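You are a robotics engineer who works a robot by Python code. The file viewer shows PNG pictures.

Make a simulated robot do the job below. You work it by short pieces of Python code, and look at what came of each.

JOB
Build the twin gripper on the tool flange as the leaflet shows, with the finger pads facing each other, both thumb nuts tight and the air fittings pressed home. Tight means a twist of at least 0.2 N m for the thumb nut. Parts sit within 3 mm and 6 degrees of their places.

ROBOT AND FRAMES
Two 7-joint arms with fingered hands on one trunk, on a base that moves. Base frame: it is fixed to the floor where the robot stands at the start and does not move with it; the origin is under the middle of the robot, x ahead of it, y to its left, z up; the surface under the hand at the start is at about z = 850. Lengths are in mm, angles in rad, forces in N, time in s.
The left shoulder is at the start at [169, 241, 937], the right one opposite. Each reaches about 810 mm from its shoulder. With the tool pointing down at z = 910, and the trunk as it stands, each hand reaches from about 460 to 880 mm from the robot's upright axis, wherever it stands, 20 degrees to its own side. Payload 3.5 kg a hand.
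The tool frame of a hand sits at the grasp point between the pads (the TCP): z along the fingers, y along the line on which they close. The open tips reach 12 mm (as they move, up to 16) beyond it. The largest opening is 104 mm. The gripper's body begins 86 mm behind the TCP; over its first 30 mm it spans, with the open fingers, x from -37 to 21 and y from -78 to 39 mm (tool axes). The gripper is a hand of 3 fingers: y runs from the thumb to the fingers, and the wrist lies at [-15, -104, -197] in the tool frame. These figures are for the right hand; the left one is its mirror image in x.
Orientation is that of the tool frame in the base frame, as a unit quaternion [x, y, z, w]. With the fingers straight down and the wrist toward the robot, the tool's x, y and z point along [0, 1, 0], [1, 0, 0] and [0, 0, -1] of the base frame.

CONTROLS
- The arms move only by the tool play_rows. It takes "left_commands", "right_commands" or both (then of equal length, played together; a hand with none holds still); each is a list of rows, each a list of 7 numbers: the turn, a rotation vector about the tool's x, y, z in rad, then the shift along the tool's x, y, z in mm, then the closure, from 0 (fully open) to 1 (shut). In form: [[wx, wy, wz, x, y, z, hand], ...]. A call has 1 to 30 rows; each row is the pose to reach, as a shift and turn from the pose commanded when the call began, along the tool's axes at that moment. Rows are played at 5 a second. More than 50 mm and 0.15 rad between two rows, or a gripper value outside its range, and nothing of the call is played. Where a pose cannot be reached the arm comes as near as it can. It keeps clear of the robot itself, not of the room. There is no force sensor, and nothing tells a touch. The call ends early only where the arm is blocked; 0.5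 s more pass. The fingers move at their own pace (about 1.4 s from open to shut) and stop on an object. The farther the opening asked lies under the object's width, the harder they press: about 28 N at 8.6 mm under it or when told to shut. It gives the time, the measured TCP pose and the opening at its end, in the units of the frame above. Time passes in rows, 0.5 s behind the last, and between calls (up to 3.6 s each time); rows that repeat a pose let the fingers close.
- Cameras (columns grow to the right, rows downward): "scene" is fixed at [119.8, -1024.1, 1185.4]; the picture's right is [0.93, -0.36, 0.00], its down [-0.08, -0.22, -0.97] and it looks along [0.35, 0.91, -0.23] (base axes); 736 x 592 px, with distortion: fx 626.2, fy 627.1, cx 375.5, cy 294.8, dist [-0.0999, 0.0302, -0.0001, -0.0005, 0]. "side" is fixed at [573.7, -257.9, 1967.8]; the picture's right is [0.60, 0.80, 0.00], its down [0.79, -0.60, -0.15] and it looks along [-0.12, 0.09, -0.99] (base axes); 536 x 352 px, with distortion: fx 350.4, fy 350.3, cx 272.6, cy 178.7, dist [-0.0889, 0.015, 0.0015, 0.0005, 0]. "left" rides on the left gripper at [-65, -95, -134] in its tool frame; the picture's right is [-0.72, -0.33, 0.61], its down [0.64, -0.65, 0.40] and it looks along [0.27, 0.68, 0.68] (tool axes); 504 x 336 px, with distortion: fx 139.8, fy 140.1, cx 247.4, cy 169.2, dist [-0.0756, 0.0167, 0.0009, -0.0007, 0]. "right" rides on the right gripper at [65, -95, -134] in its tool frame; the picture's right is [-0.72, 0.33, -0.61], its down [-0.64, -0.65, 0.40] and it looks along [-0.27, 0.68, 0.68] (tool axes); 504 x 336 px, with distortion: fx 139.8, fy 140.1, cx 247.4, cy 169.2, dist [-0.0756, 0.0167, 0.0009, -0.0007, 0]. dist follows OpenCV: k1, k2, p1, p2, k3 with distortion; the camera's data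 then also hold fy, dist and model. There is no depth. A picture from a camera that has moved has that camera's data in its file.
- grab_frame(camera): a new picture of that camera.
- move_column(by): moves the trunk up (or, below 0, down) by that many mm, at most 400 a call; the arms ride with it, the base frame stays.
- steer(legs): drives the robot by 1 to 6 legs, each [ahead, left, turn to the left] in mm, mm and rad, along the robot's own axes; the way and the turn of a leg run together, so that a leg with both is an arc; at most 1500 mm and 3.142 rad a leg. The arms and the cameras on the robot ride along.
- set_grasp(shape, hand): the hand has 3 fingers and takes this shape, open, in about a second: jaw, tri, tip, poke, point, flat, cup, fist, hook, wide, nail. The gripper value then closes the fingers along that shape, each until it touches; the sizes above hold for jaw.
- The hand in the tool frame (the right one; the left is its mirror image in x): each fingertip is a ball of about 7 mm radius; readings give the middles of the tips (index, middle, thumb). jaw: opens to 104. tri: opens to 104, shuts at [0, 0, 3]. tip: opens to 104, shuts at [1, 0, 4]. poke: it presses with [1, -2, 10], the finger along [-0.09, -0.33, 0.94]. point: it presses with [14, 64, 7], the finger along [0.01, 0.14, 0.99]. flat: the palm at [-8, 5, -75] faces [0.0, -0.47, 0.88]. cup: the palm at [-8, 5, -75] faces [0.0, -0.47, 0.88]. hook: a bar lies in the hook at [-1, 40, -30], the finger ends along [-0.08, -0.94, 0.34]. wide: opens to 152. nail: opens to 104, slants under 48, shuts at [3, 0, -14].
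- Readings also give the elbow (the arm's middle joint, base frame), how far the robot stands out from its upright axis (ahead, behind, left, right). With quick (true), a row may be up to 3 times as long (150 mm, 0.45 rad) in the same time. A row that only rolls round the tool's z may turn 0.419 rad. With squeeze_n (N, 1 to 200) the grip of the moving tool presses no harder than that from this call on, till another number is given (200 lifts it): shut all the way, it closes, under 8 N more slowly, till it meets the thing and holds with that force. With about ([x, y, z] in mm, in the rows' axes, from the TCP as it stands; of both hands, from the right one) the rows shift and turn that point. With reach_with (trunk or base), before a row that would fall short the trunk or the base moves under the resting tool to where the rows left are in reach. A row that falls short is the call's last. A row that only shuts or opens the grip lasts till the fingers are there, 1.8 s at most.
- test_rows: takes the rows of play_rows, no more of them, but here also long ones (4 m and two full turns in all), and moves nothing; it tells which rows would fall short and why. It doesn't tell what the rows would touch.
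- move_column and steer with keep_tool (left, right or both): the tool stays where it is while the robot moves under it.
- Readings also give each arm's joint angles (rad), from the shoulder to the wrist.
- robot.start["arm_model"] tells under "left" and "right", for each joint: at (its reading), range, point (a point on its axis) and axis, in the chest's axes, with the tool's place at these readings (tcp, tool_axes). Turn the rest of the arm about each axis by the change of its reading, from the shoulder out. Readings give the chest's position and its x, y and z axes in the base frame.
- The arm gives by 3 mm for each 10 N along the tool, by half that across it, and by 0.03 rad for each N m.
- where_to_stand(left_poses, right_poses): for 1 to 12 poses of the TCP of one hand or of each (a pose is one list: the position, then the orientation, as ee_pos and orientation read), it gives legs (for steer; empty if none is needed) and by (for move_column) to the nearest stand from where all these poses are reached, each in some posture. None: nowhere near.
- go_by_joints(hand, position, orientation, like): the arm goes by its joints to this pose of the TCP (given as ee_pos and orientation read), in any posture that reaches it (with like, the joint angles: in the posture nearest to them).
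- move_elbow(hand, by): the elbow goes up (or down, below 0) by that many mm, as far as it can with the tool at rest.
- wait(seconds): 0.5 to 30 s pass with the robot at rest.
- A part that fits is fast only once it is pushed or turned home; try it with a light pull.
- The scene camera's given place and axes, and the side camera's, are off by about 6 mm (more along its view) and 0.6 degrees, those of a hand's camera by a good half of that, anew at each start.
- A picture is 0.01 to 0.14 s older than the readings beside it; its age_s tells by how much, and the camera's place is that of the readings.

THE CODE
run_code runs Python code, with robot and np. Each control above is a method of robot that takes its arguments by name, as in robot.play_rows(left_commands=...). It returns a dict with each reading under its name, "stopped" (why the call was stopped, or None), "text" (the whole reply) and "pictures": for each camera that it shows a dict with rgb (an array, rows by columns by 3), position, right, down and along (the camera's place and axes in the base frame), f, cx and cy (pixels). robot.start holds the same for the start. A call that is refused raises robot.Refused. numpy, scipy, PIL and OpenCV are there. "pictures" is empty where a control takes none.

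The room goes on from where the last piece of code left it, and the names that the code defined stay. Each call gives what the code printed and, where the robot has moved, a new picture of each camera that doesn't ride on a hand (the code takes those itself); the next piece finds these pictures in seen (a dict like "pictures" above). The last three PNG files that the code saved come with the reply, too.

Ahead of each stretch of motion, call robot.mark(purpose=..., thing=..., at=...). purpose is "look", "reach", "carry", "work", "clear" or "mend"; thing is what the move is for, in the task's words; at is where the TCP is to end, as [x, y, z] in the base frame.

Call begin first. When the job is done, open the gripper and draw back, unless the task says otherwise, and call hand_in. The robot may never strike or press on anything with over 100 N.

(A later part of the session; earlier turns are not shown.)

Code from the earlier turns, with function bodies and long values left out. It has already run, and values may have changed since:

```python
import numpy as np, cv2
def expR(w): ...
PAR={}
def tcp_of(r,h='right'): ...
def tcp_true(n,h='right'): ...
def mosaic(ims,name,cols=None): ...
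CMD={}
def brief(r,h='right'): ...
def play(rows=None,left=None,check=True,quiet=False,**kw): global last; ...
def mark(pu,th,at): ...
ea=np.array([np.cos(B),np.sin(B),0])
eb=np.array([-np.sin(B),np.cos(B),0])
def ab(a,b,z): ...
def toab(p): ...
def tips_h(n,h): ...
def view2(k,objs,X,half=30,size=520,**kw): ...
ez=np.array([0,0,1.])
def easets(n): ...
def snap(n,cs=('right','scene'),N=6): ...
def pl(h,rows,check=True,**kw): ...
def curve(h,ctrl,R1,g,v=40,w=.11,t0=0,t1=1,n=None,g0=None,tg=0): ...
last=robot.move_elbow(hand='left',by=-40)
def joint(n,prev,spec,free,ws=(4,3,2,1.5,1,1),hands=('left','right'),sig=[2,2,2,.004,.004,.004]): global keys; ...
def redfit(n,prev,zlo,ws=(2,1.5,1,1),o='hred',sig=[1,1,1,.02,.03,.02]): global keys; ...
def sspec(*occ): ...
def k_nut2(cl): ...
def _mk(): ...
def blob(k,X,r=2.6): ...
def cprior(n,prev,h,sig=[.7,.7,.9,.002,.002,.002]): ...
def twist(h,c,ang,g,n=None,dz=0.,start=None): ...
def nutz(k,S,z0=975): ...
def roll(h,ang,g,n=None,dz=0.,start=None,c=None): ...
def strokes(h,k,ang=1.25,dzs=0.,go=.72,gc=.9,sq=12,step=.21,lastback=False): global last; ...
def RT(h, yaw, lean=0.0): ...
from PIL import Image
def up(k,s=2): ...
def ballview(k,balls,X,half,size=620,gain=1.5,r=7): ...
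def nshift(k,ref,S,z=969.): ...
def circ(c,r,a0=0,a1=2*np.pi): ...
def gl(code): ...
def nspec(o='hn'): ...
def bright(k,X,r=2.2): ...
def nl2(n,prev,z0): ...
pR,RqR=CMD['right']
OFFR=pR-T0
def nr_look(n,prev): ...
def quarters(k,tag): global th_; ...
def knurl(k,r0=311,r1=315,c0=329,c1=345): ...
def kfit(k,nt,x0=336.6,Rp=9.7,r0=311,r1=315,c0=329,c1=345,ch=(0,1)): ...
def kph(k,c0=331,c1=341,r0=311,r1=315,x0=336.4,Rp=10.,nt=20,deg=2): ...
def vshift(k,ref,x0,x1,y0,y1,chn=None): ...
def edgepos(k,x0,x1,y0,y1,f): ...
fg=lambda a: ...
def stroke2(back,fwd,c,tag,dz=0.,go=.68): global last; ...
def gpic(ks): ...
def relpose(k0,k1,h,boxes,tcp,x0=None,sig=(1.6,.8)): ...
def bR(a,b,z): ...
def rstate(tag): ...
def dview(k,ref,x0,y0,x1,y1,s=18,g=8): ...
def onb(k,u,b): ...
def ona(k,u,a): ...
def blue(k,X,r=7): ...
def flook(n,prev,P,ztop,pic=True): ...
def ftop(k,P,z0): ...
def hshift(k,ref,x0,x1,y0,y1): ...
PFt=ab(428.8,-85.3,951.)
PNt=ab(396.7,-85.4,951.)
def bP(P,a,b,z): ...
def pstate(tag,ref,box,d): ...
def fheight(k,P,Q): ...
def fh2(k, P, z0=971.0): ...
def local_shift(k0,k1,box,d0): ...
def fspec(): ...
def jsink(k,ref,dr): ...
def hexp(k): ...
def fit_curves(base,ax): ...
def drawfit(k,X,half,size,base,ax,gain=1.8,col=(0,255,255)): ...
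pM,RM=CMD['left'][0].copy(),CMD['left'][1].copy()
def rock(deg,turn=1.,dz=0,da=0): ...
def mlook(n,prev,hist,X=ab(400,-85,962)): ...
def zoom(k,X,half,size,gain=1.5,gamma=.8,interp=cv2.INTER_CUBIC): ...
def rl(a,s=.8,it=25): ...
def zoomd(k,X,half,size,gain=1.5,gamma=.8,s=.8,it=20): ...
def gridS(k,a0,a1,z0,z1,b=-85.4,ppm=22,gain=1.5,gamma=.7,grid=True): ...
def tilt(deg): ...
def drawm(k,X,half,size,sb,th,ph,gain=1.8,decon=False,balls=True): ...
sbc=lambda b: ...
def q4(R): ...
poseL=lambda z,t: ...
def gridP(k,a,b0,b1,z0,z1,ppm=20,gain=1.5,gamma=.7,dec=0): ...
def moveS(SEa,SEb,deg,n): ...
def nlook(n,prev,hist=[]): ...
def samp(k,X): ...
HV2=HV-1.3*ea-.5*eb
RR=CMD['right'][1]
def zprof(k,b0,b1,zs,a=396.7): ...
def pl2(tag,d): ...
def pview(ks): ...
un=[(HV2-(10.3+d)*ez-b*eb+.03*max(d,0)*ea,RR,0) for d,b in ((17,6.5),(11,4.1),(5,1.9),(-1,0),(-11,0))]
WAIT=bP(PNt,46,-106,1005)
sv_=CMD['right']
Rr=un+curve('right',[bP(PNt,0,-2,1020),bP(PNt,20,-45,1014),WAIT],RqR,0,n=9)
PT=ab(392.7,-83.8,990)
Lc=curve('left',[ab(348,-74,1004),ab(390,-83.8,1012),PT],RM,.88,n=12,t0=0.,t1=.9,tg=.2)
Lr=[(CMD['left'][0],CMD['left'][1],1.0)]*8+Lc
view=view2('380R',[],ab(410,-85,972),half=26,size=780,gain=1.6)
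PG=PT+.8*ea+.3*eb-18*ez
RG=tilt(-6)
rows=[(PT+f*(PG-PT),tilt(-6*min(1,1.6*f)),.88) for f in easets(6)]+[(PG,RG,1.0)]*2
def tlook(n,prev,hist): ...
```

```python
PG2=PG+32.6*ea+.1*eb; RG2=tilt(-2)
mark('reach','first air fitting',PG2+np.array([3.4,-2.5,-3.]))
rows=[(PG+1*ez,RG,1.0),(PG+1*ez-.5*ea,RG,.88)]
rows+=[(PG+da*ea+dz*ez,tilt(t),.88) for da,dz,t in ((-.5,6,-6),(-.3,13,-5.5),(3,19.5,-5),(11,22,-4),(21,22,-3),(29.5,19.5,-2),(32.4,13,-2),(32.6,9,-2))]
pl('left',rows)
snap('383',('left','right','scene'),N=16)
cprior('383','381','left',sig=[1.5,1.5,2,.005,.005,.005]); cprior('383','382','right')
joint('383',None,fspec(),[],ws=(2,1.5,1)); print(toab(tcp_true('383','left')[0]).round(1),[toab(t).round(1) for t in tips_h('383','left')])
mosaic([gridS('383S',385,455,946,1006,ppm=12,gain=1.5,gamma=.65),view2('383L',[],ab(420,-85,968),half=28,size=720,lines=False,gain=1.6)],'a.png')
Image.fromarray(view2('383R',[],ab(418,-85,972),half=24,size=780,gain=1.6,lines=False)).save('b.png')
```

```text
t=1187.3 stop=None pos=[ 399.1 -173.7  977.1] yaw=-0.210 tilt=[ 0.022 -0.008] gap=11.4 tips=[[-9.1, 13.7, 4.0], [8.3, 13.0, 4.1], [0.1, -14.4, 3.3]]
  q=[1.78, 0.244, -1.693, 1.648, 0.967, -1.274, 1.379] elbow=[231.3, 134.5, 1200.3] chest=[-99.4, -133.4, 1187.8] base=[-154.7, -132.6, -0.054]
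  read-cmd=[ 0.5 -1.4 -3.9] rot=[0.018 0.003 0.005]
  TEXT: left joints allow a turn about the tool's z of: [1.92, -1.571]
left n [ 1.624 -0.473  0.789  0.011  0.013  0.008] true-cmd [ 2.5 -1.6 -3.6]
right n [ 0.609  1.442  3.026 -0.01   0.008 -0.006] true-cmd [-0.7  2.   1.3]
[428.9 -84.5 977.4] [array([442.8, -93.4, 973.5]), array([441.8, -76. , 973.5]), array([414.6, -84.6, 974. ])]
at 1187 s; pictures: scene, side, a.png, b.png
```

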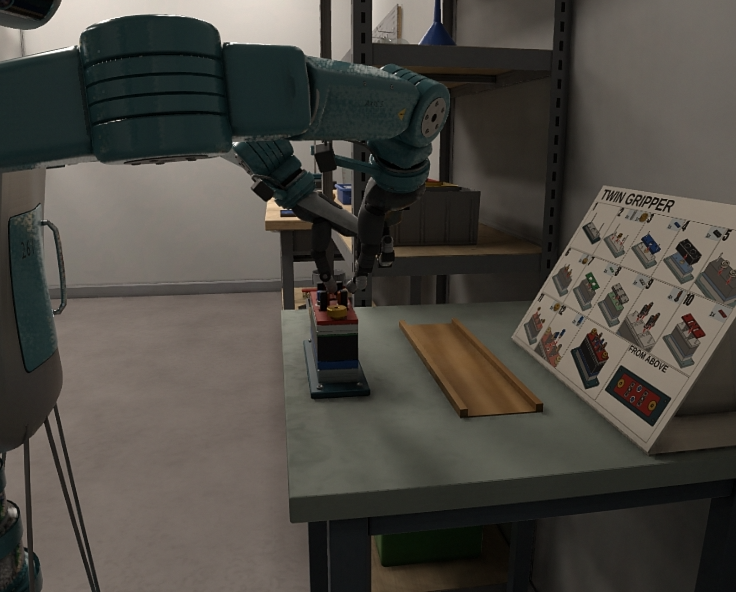

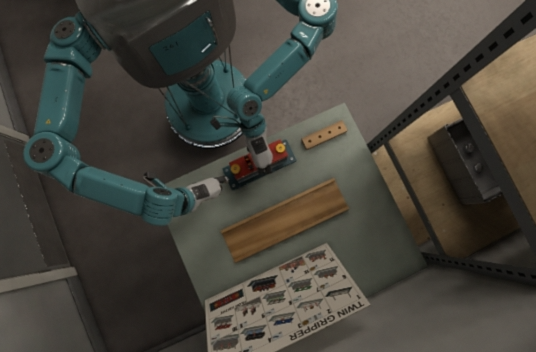

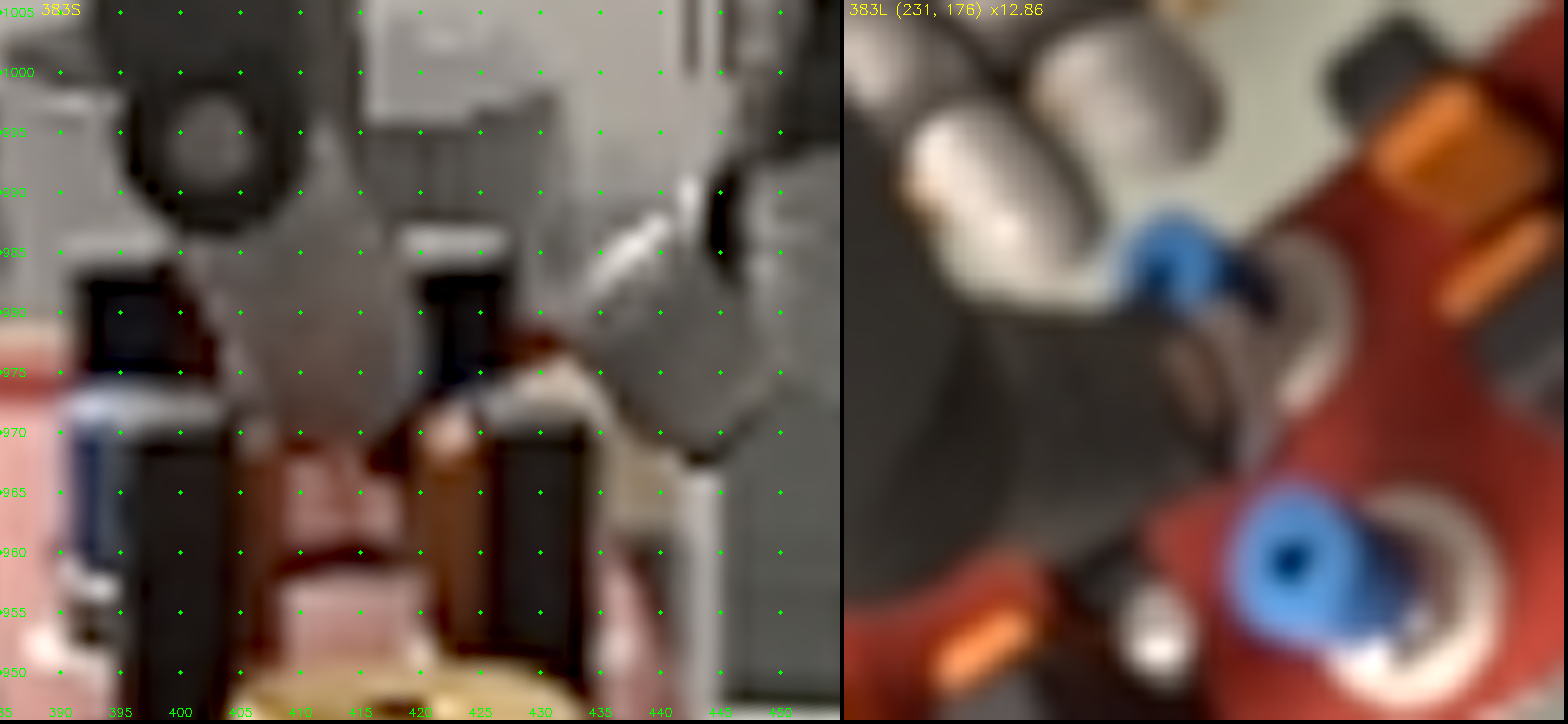

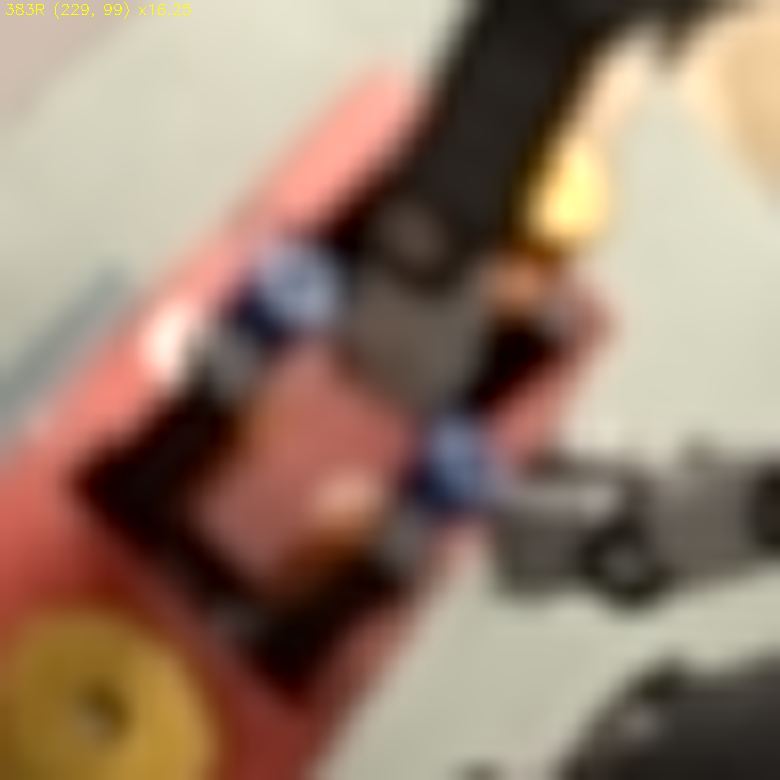

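```python
PG3=PG2+.8*ea-.6*eb+1*ez
pl('left',[(PG3+5*ez,RG2,.88),(PG3+2.5*ez,RG2,.92),(PG3,RG2,.92),(PG3,RG2,1.0),(PG3,RG2,1.0)],squeeze_n=6)
def tlook2(n,prev,hist):
    snap(n,('left','right','scene'),N=16)
    cprior(n,prev,'left',sig=[1.5,1.5,2,.005,.005,.005]); cprior(n,prev,'right')
    joint(n,None,fspec(),[],ws=(2,1.5,1)); print(n,'tcp',toab(tcp_true(n,'left')[0]).round(1),'cmd',toab(CMD['left'][0]).round(1),last['left_fingertips'],last['left_finger_gap'])
    ks=hist+[n]
    mosaic([gridS(k+'S',398,452,946,996,ppm=11,gain=1.7,gamma=.6) for k in ks]+[view2(k+'R',[],ab(422,-85,968),half=18,size=594,lines=False,gain=1.7) for k in ks]+[view2(k+'L',[],tcp_true(k,'left')[0]-8*ez,half=22,size=594,lines=False,gain=1.7) for k in ks],'a.png',len(ks))
tlook2('384','383',[])
mark('work','first air fitting',tcp_true('384','left')[0]+3*ez)
pl('left',[(PG3+d*ez,RG2,1.0) for d in (1,2,3)])
tlook2('385','384',['383','384'])
```

```text
t=1188.7 stop=None pos=[ 399.2 -173.8  969. ] yaw=-0.207 tilt=[ 0.023 -0.012] gap=7.9 tips=[[-8.2, 10.2, 3.1], [9.5, 10.1, 5.0], [-1.1, -10.2, 3.0]]
  q=[1.766, 0.241, -1.7, 1.642, 0.951, -1.267, 1.386] elbow=[233.6, 135.8, 1197.1] chest=[-99.4, -133.4, 1187.8] base=[-154.7, -132.6, -0.054]
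  read-cmd=[-0.1 -0.9 -4. ] rot=[0.013 0.002 0.008]
  TEXT: left joints allow a turn about the tool's z of: [1.92, -1.571]
left n [ 2.122 -0.483  0.008  0.012  0.015  0.007] true-cmd [ 2.5 -1.5 -3.3]
right n [ 0.737  1.509  2.752 -0.011  0.009 -0.006] true-cmd [-0.6  2.   1. ]
384 tcp [429.7 -84.9 969.7] cmd [426.9 -84.  973. ] [[-8.2, 10.2, 3.1], [9.5, 10.1, 5.0], [-1.1, -10.2, 3.0]] 7.9
t=1189.5 stop=None pos=[ 399.3 -174.3  972.5] yaw=-0.207 tilt=[ 0.023 -0.012] gap=7.7 tips=[[-8.7, 10.1, 3.9], [8.7, 10.0, 2.3], [0.0, -10.4, 1.7]]
  q=[1.77, 0.243, -1.696, 1.642, 0.955, -1.271, 1.382] elbow=[231.9, 135.9, 1201.1] chest=[-99.4, -133.4, 1187.8] base=[-154.7, -132.6, -0.054]
  read-cmd=[ 0.  -1.4 -3.5] rot=[0.013 0.002 0.008]
  TEXT: left joints allow a turn about the tool's z of: [1.92, -1.571]
left n [ 1.932 -0.813  0.229  0.012  0.014  0.007] true-cmd [ 2.3 -1.8 -3.4]
right n [ 0.821  1.756  2.744 -0.013  0.009 -0.007] true-cmd [-0.5  2.3  1. ]
385 tcp [429.5 -85.2 972.6] cmd [426.9 -84.  976. ] [[-8.7, 10.1, 3.9], [8.7, 10.0, 2.3], [0.0, -10.4, 1.7]] 7.7
at 1190 s; pictures: scene, side, a.png
```

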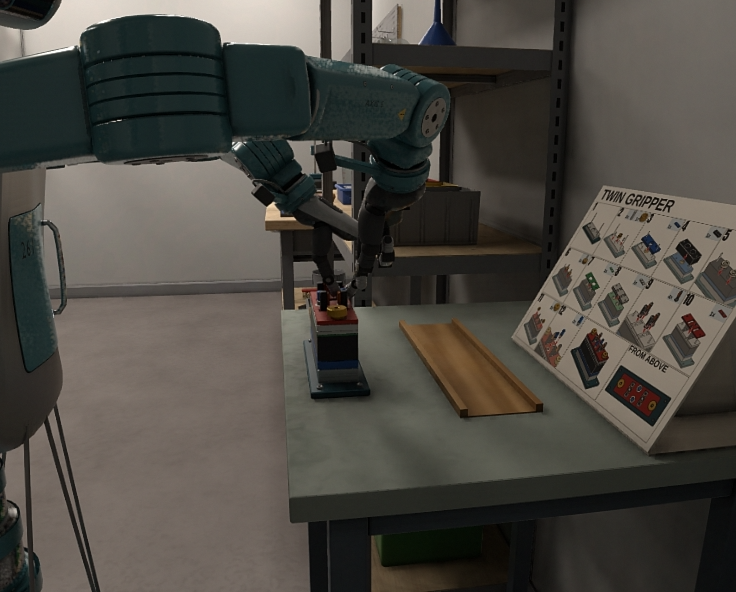

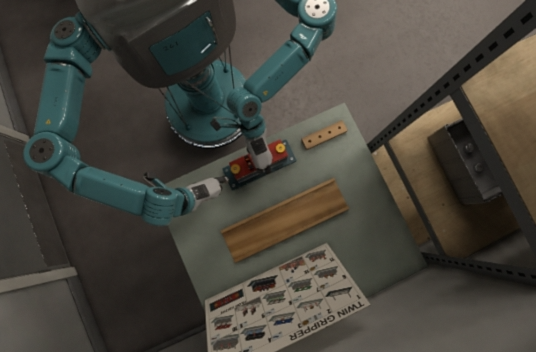

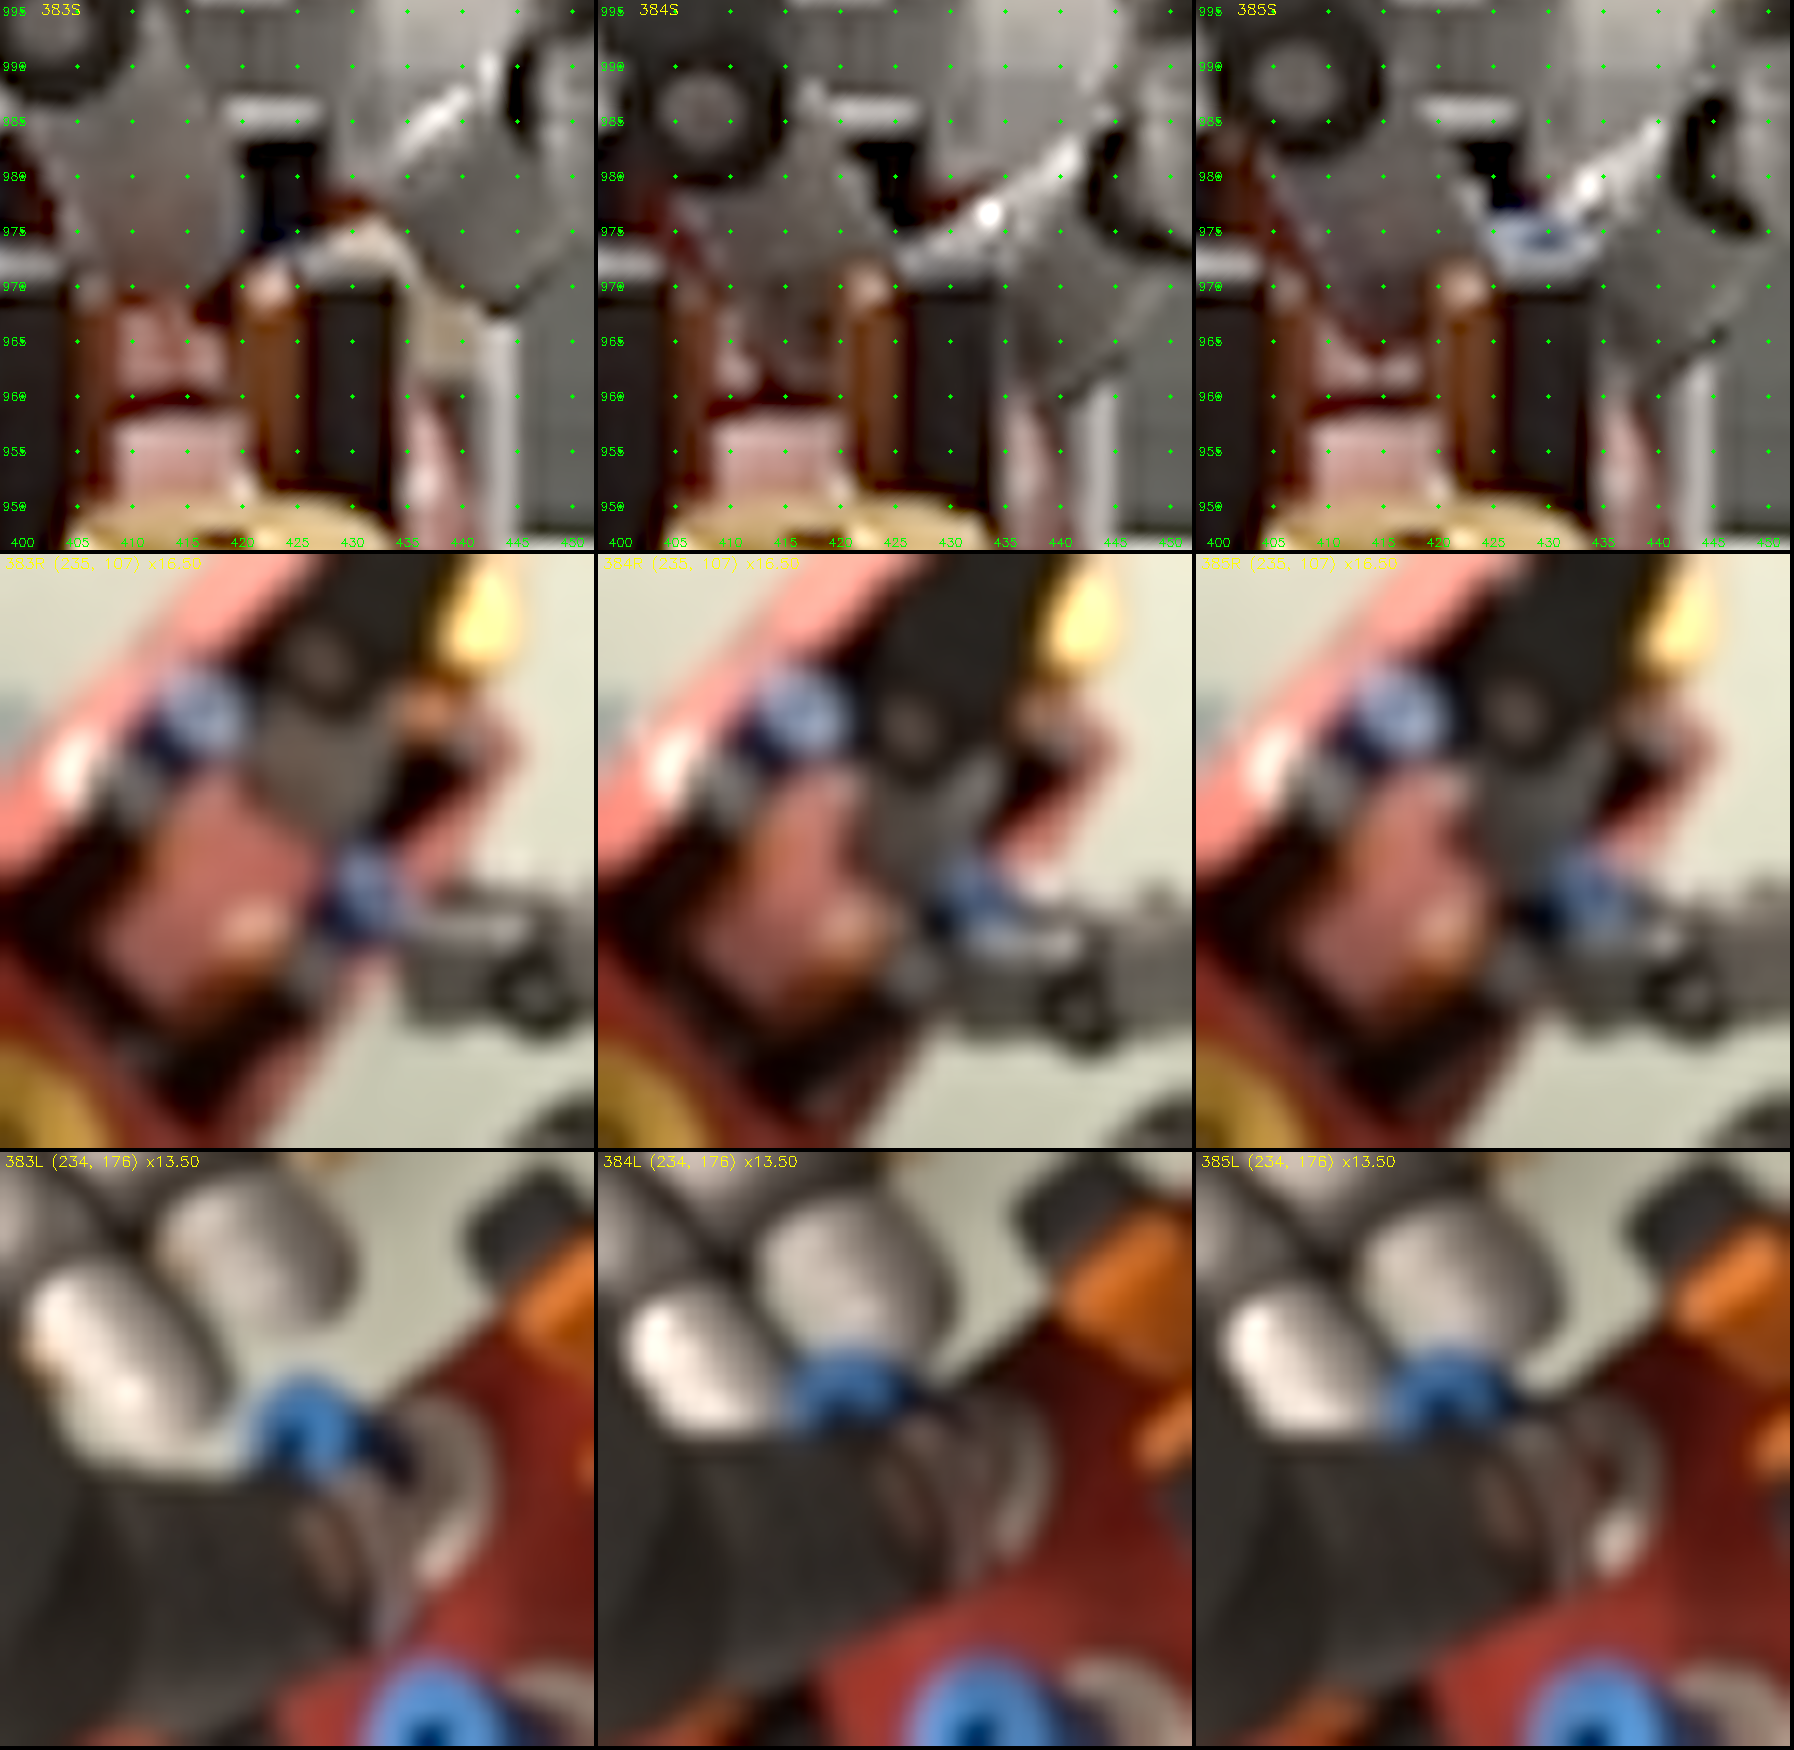

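```python
mark('carry','first air fitting',tcp_true('384','left')[0])
pl('left',[(PG3+d*ez,RG2,1.0) for d in (2,.8,-.3,-.8)]+[(PG3-.8*ez,RG2,.9)])
LW=ab(358,-28,1004)
up_=[(PG3+d*ez,RG2,.9) for d in (3,9,16)]
sv_=CMD['left']; CMD['left']=(up_[-1][0],RG2)
Lr=up_+curve('left',[PG3+42*ez,ab(400,-62,1016),LW],RM,.88,n=8); CMD['left']=sv_
HF=bP(PFt,-.7,-.5,988)
Rr=[(CMD['right'][0],CMD['right'][1],0)]*7+curve('right',[bP(PFt,8,-45,1012),bP(PFt,-.7,0,1022),HF],RqR,0,n=11)
print([(toab(r[0])).round().tolist() for r in Lr]); print([(toab(r[0]-OFFR)).round().tolist() for r in Rr[6:]])
mark('reach','first air fitting',HF)
play(Rr,left=Lr,check=True,quiet=True); brief(last); brief(last,'left')
snap('386',('left','right','scene'),N=16)
cprior('386','380','left',sig=[1.5,1.5,2,.005,.005,.005]); cprior('386','378','right',sig=[1,1,1,.003,.003,.003])
joint('386',None,fspec(),[],ws=(2,1.5,1)); print([toab(t).round(1) for t in tips_h('386','right')])
mosaic([gridS('386S',405,450,946,1006,ppm=13,gain=1.5,gamma=.65),gridP('386L',428.8,-110,-60,940,1000,13,1.4,.7,20),view2('386R',[],ab(428.8,-85,968),half=20,size=780,gain=1.6,lines=False)],'a.png')
```

```text
t=1190.9 stop=None pos=[ 401.  -173.7  970.1] yaw=-0.207 tilt=[ 0.023 -0.012] gap=9.4 tips=[[-8.4, 11.8, 3.8], [8.7, 11.4, 4.9], [0.0, -12.3, 3.4]]
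  q=[1.763, 0.241, -1.7, 1.642, 0.948, -1.267, 1.386] elbow=[231.4, 133.2, 1193.6] chest=[-99.4, -133.4, 1187.8] base=[-154.7, -132.6, -0.054]
  read-cmd=[ 1.7 -0.8 -2.1] rot=[0.013 0.002 0.008]
  TEXT: left joints allow a turn about the tool's z of: [1.92, -1.571]
[[427.0, -84.0, 976.0], [427.0, -84.0, 982.0], [427.0, -84.0, 989.0], [426.0, -83.0, 996.0], [419.0, -78.0, 1007.0], [408.0, -69.0, 1011.0], [397.0, -60.0, 1011.0], [386.0, -50.0, 1010.0], [375.0, -41.0, 1008.0], [364.0, -32.0, 1006.0], [358.0, -28.0, 1004.0]]
[[443.0, -191.0, 1005.0], [442.0, -185.0, 1006.0], [441.0, -174.0, 1007.0], [440.0, -162.0, 1009.0], [438.0, -150.0, 1010.0], [436.0, -138.0, 1011.0], [435.0, -126.0, 1012.0], [433.0, -114.0, 1012.0], [431.0, -102.0, 1010.0], [429.0, -92.0, 1004.0], [428.0, -86.0, 994.0], [428.0, -86.0, 988.0]]
t=1194.9 stop=None pos=[ 401.2 -239.2  994.6] yaw=1.355 tilt=[-0.015 -0.119] gap=0.1 tips=[[13.9, 61.9, -0.1], [-9.6, -7.4, -57.3], [16.9, 31.0, -27.0]]
  q=[1.812, 0.469, -1.679, 1.321, 1.974, -1.087, -0.646] elbow=[183.1, -499.9, 1208.0] chest=[-99.9, -133.4, 1189.3] base=[-154.7, -132.6, -0.054]
  read-cmd=[ 0.3  1.5 -0.8] rot=[ 0.    -0.005 -0.016]
  TEXT: left joints allow a turn about the tool's z of: [3.491, -2.443] | right joints allow a turn about the tool's z of: [3.142, -0.873]
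t=1194.9 stop=None pos=[ 344.3 -105.7 1001.2] yaw=-0.210 tilt=[-0.01   0.002] gap=12.9 tips=[[-9.0, 12.8, 4.6], [9.0, 12.8, 3.8], [0.6, -13.6, 3.2]]
  q=[1.84, 0.487, -1.66, 2.004, 1.03, -1.381, 1.435] elbow=[217.2, 207.2, 1216.5] chest=[-99.9, -133.4, 1189.3] base=[-154.7, -132.6, -0.054]
  read-cmd=[ 0.5 -2.2 -2.8] rot=[0.021 0.    0.004]
  TEXT: left joints allow a turn about the tool's z of: [3.491, -2.443] | right joints allow a turn about the tool's z of: [3.142, -0.873]
left n [ 3.569 -2.723 -0.267  0.014  0.013  0.012] true-cmd [ 3.6 -4.7 -2.3]
right n [ 0.181 -1.26   2.561 -0.013  0.008 -0.007] true-cmd [1.2 0.3 1.1]
[array([430.6, -87.9, 988.3]), array([ 453.3, -149.2, 1054.3]), array([ 427.3, -114.9, 1019.1])]
at 1195 s; pictures: scene, side
```

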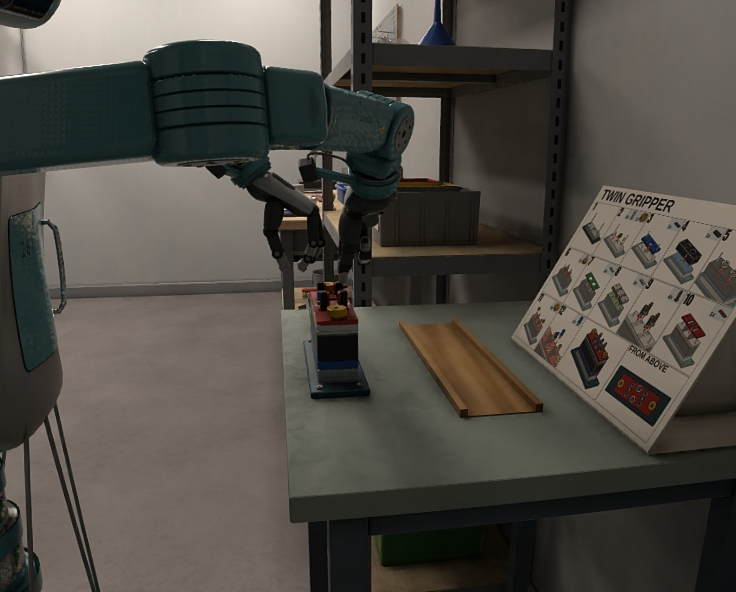

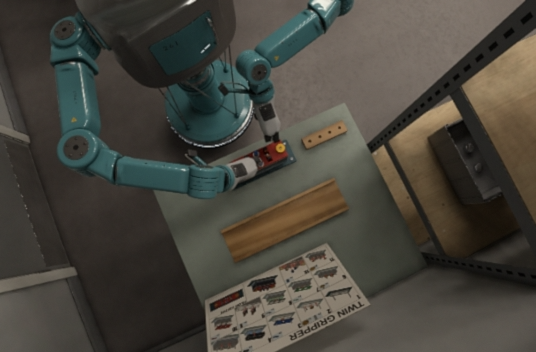

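```python
mosaic([gridS('386S',405,450,946,1006,ppm=13,gain=1.5,gamma=.65),gridP('386L',428.8,-110,-60,920,1000,10,1.4,.7,20),view2('386R',[],ab(428.8,-85,968),half=20,size=780,gain=1.6,lines=False)],'b.png')
```

```text
at 1195 s; pictures: b.png
```

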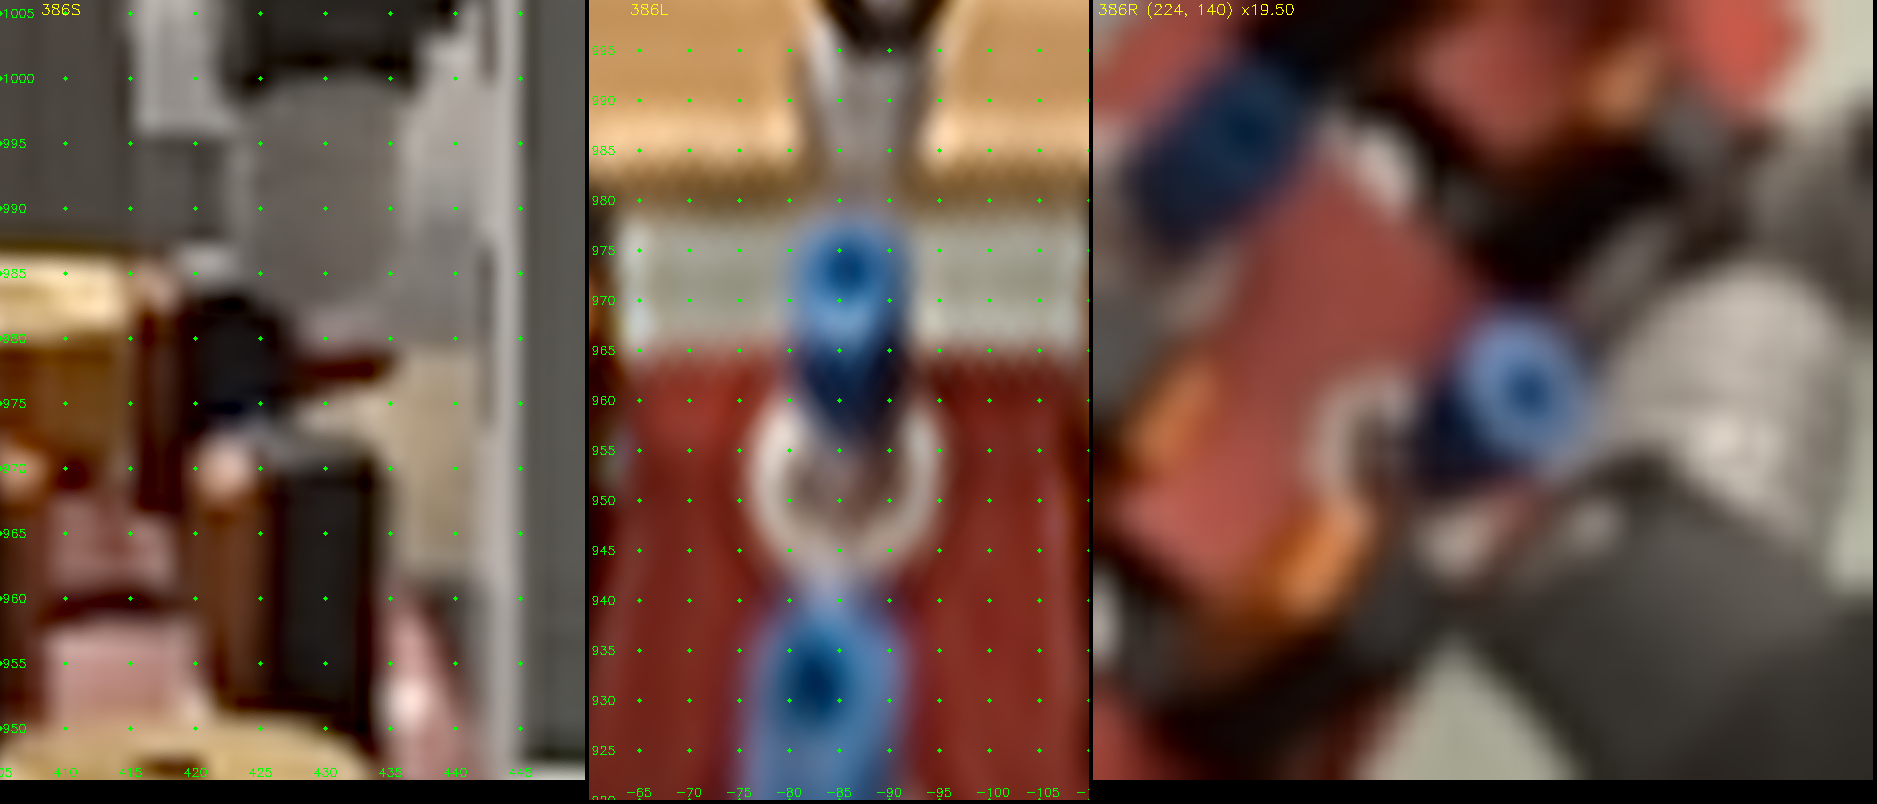

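```python
HF2=HF-1.1*ea+.8*eb; DD=PAR['n:386:right'].copy(); TIP0=np.array(last['right_fingertips'][0],float); e0=toab(tcp_of(last,'right')[0])-toab(CMD['right'][0])
def pF(d,k=.38): return (HF2-(10.3+d)*ez-k*max(d,0)*eb+.03*max(d,0)*ea,RR,0)
def pl3(tag,d):
    snap(tag,('left','right','scene'),N=16)
    for h in ('left','right'): cprior(tag,'386',h)
    p,R=tcp_of(last,'right'); ball=p+DD[:3]+expR(DD[3:])@R@np.array(last['right_fingertips'][0])
    print(tag,'push',d,'finger',(np.array(last['right_fingertips'][0])-TIP0).round(1),'arm',(toab(p)-toab(CMD['right'][0])-e0).round(1),'ball',toab(ball).round(1))
def bcen(k):
    bs=np.arange(-97,-74,.25); out=[]
    for z in (951,962,967,970):
        v=samp(k+'L',np.array([ab(428.8,b,z) for b in bs])); w=np.clip(v[:,2]-v[:,0],0,None) if z>955 else np.clip(v[:,1]-40,0,None); out.append(round(float((w*bs).sum()/w.sum()),2))
    return out
def fview(ks):
    for k in ks: print(k,bcen(k))
    mosaic([gridP(k+'L',428.8,-103,-68,938,998,13,1.4,.7,20) for k in ks]+[view2(k+'R',[],ab(428.8,-85,964),half=14,size=455,gain=1.9,lines=False) for k in ks]+[gridS(k+'S',412,447,960,1000,ppm=13,gain=1.5,gamma=.65) for k in ks],'a.png',len(ks))
mark('work','first air fitting',HF2-12*ez)
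pl('right',[(HF+min(1,2*f)*(HF2-HF)-10.3*f*ez,RR,0) for f in (.15,.45,.75,1)]+[pF(d) for d in (3,6,9,12)])
pl3('3870',12); fview(['386','3870'])
```

```text
t=1197.0 stop=None pos=[ 400.3 -242.8  980. ] yaw=1.358 tilt=[-0.009 -0.086] gap=0.1 tips=[[14.9, 64.7, -0.3], [-9.6, -7.4, -57.3], [16.9, 31.0, -27.0]]
  q=[1.784, 0.492, -1.693, 1.339, 1.984, -1.033, -0.674] elbow=[177.6, -508.0, 1203.5] chest=[-101.0, -133.6, 1188.8] base=[-154.7, -132.7, -0.054]
  read-cmd=[0.9 1.5 6.9] rot=[ 0.034 -0.011 -0.014]
  TEXT: right joints allow a turn about the tool's z of: [3.316, -0.873]
3870 push 12 finger [ 1.   2.8 -0.2] arm [0.7 0.1 7.7] ball [428.7 -88.8 976.4]
386 [-82.72, -85.3, -85.55, -85.62]
3870 [-81.49, -84.21, -83.09, -81.5]
at 1197 s; pictures: scene, side, a.png
```

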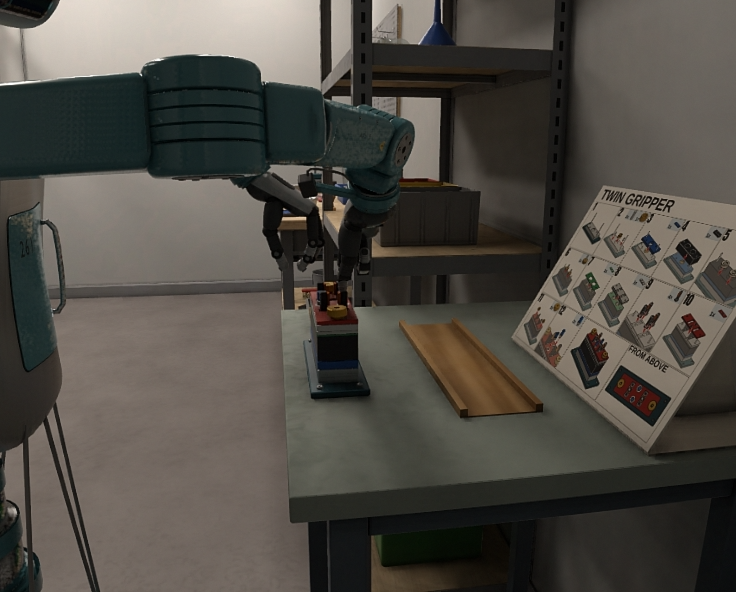

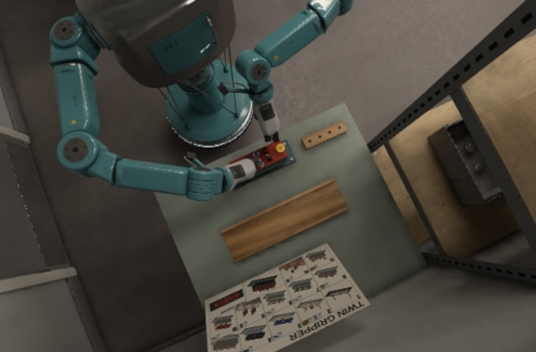

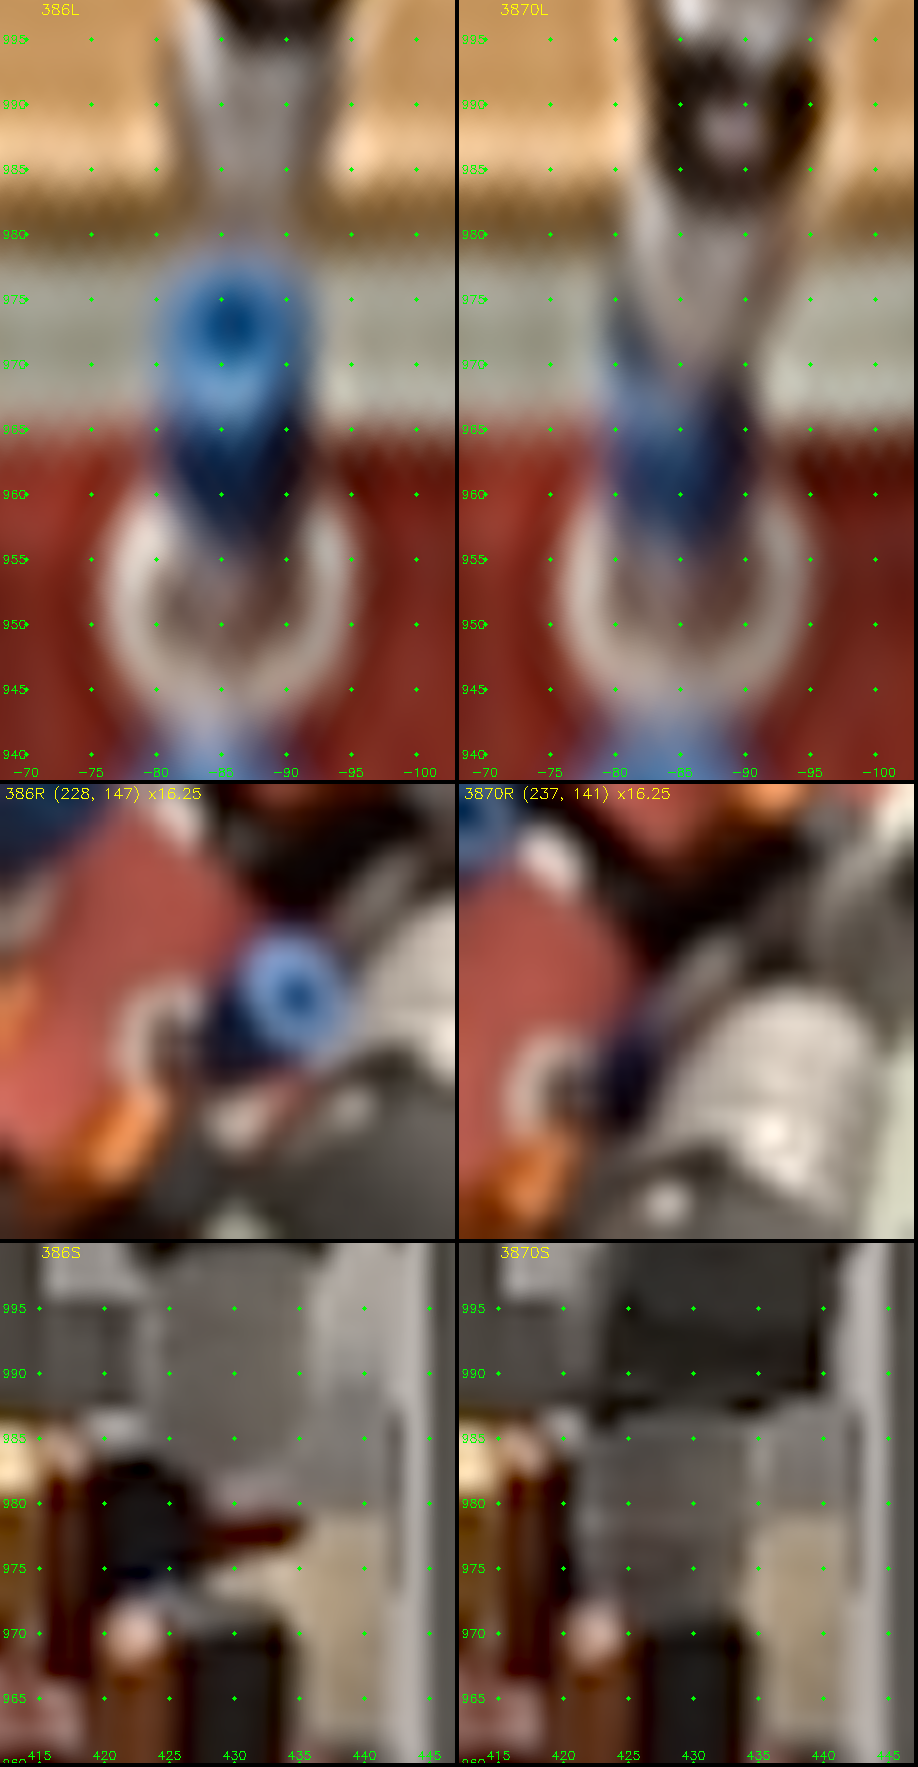

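```python
def edges(k):
    bs=np.arange(-72,-100,-.1); out=[]
    for z in (952,957,961,964,968,972):
        v=samp(k+'L',np.array([ab(428.8,b,z) for b in bs]))
        s={952:v[:,1],957:v[:,1],961:v[:,0],964:v[:,0],968:v[:,0],972:v[:,0]}[z]; g=np.gradient(cv2.GaussianBlur(s[None].astype(np.float32),(0,0),4)[0])
        L=(bs>-83)&(bs<-77.5); Rr_=(bs<-88)&(bs>-93.5)
        out.append((z,round(float(bs[L][np.argmin(g[L])]),1),round(float(bs[Rr_][np.argmax(g[Rr_])]),1)))
    v=samp(k+'L',np.array([ab(428.8,b,952) for b in bs]))[:,1]; g=np.gradient(cv2.GaussianBlur(v[None].astype(np.float32),(0,0),4)[0])
    return out,'ring',round(float(bs[np.argmax(g[:60])]),1),round(float(bs[200+np.argmin(g[200:])]),1)
pl('right',[(pF(12)[0]-d*eb,RR,0) for d in (1.2,2.5)])
pl3('3871',12); fview(['386','3870','3871'])
for k in ('386','3870','3871'): print(k,edges(k))
```

```text
t=1197.9 stop=None pos=[ 399.3 -242.   979.3] yaw=1.356 tilt=[-0.011 -0.085] gap=0.1 tips=[[14.9, 64.7, -0.3], [-9.6, -7.4, -57.3], [16.9, 31.0, -27.0]]
  q=[1.782, 0.496, -1.693, 1.339, 1.988, -1.033, -0.677] elbow=[180.9, -507.3, 1203.5] chest=[-100.8, -133.3, 1188.7] base=[-154.7, -132.6, -0.054]
  read-cmd=[0.4 4.7 6.2] rot=[ 0.034 -0.009 -0.016]
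  TEXT: right joints allow a turn about the tool's z of: [3.316, -0.873]
3871 push 12 finger [ 1.   2.8 -0.2] arm [-0.5  3.2  7. ] ball [427.6 -88.2 975.7]
386 [-82.72, -85.3, -85.55, -85.62]
3870 [-81.49, -84.21, -83.09, -81.5]
3871 [-81.86, -84.64, -84.31, -83.29]
386 ([(952, -80.8, -90.8), (957, -82.3, -90.8), (961, -82.1, -91.1), (964, -80.2, -92.1), (968, -80.3, -91.7), (972, -81.1, -91.3)], 'ring', -75.8, -95.8)
3870 ([(952, -80.0, -90.3), (957, -80.0, -90.6), (961, -80.0, -90.8), (964, -80.1, -90.2), (968, -80.0, -91.3), (972, -79.2, -91.3)], 'ring', -75.6, -94.6)
3871 ([(952, -80.6, -90.1), (957, -82.2, -90.7), (961, -82.1, -91.0), (964, -80.2, -91.8), (968, -80.2, -91.6), (972, -79.7, -93.2)], 'ring', -75.8, -95.9)
at 1198 s; pictures: scene, side, a.png
```

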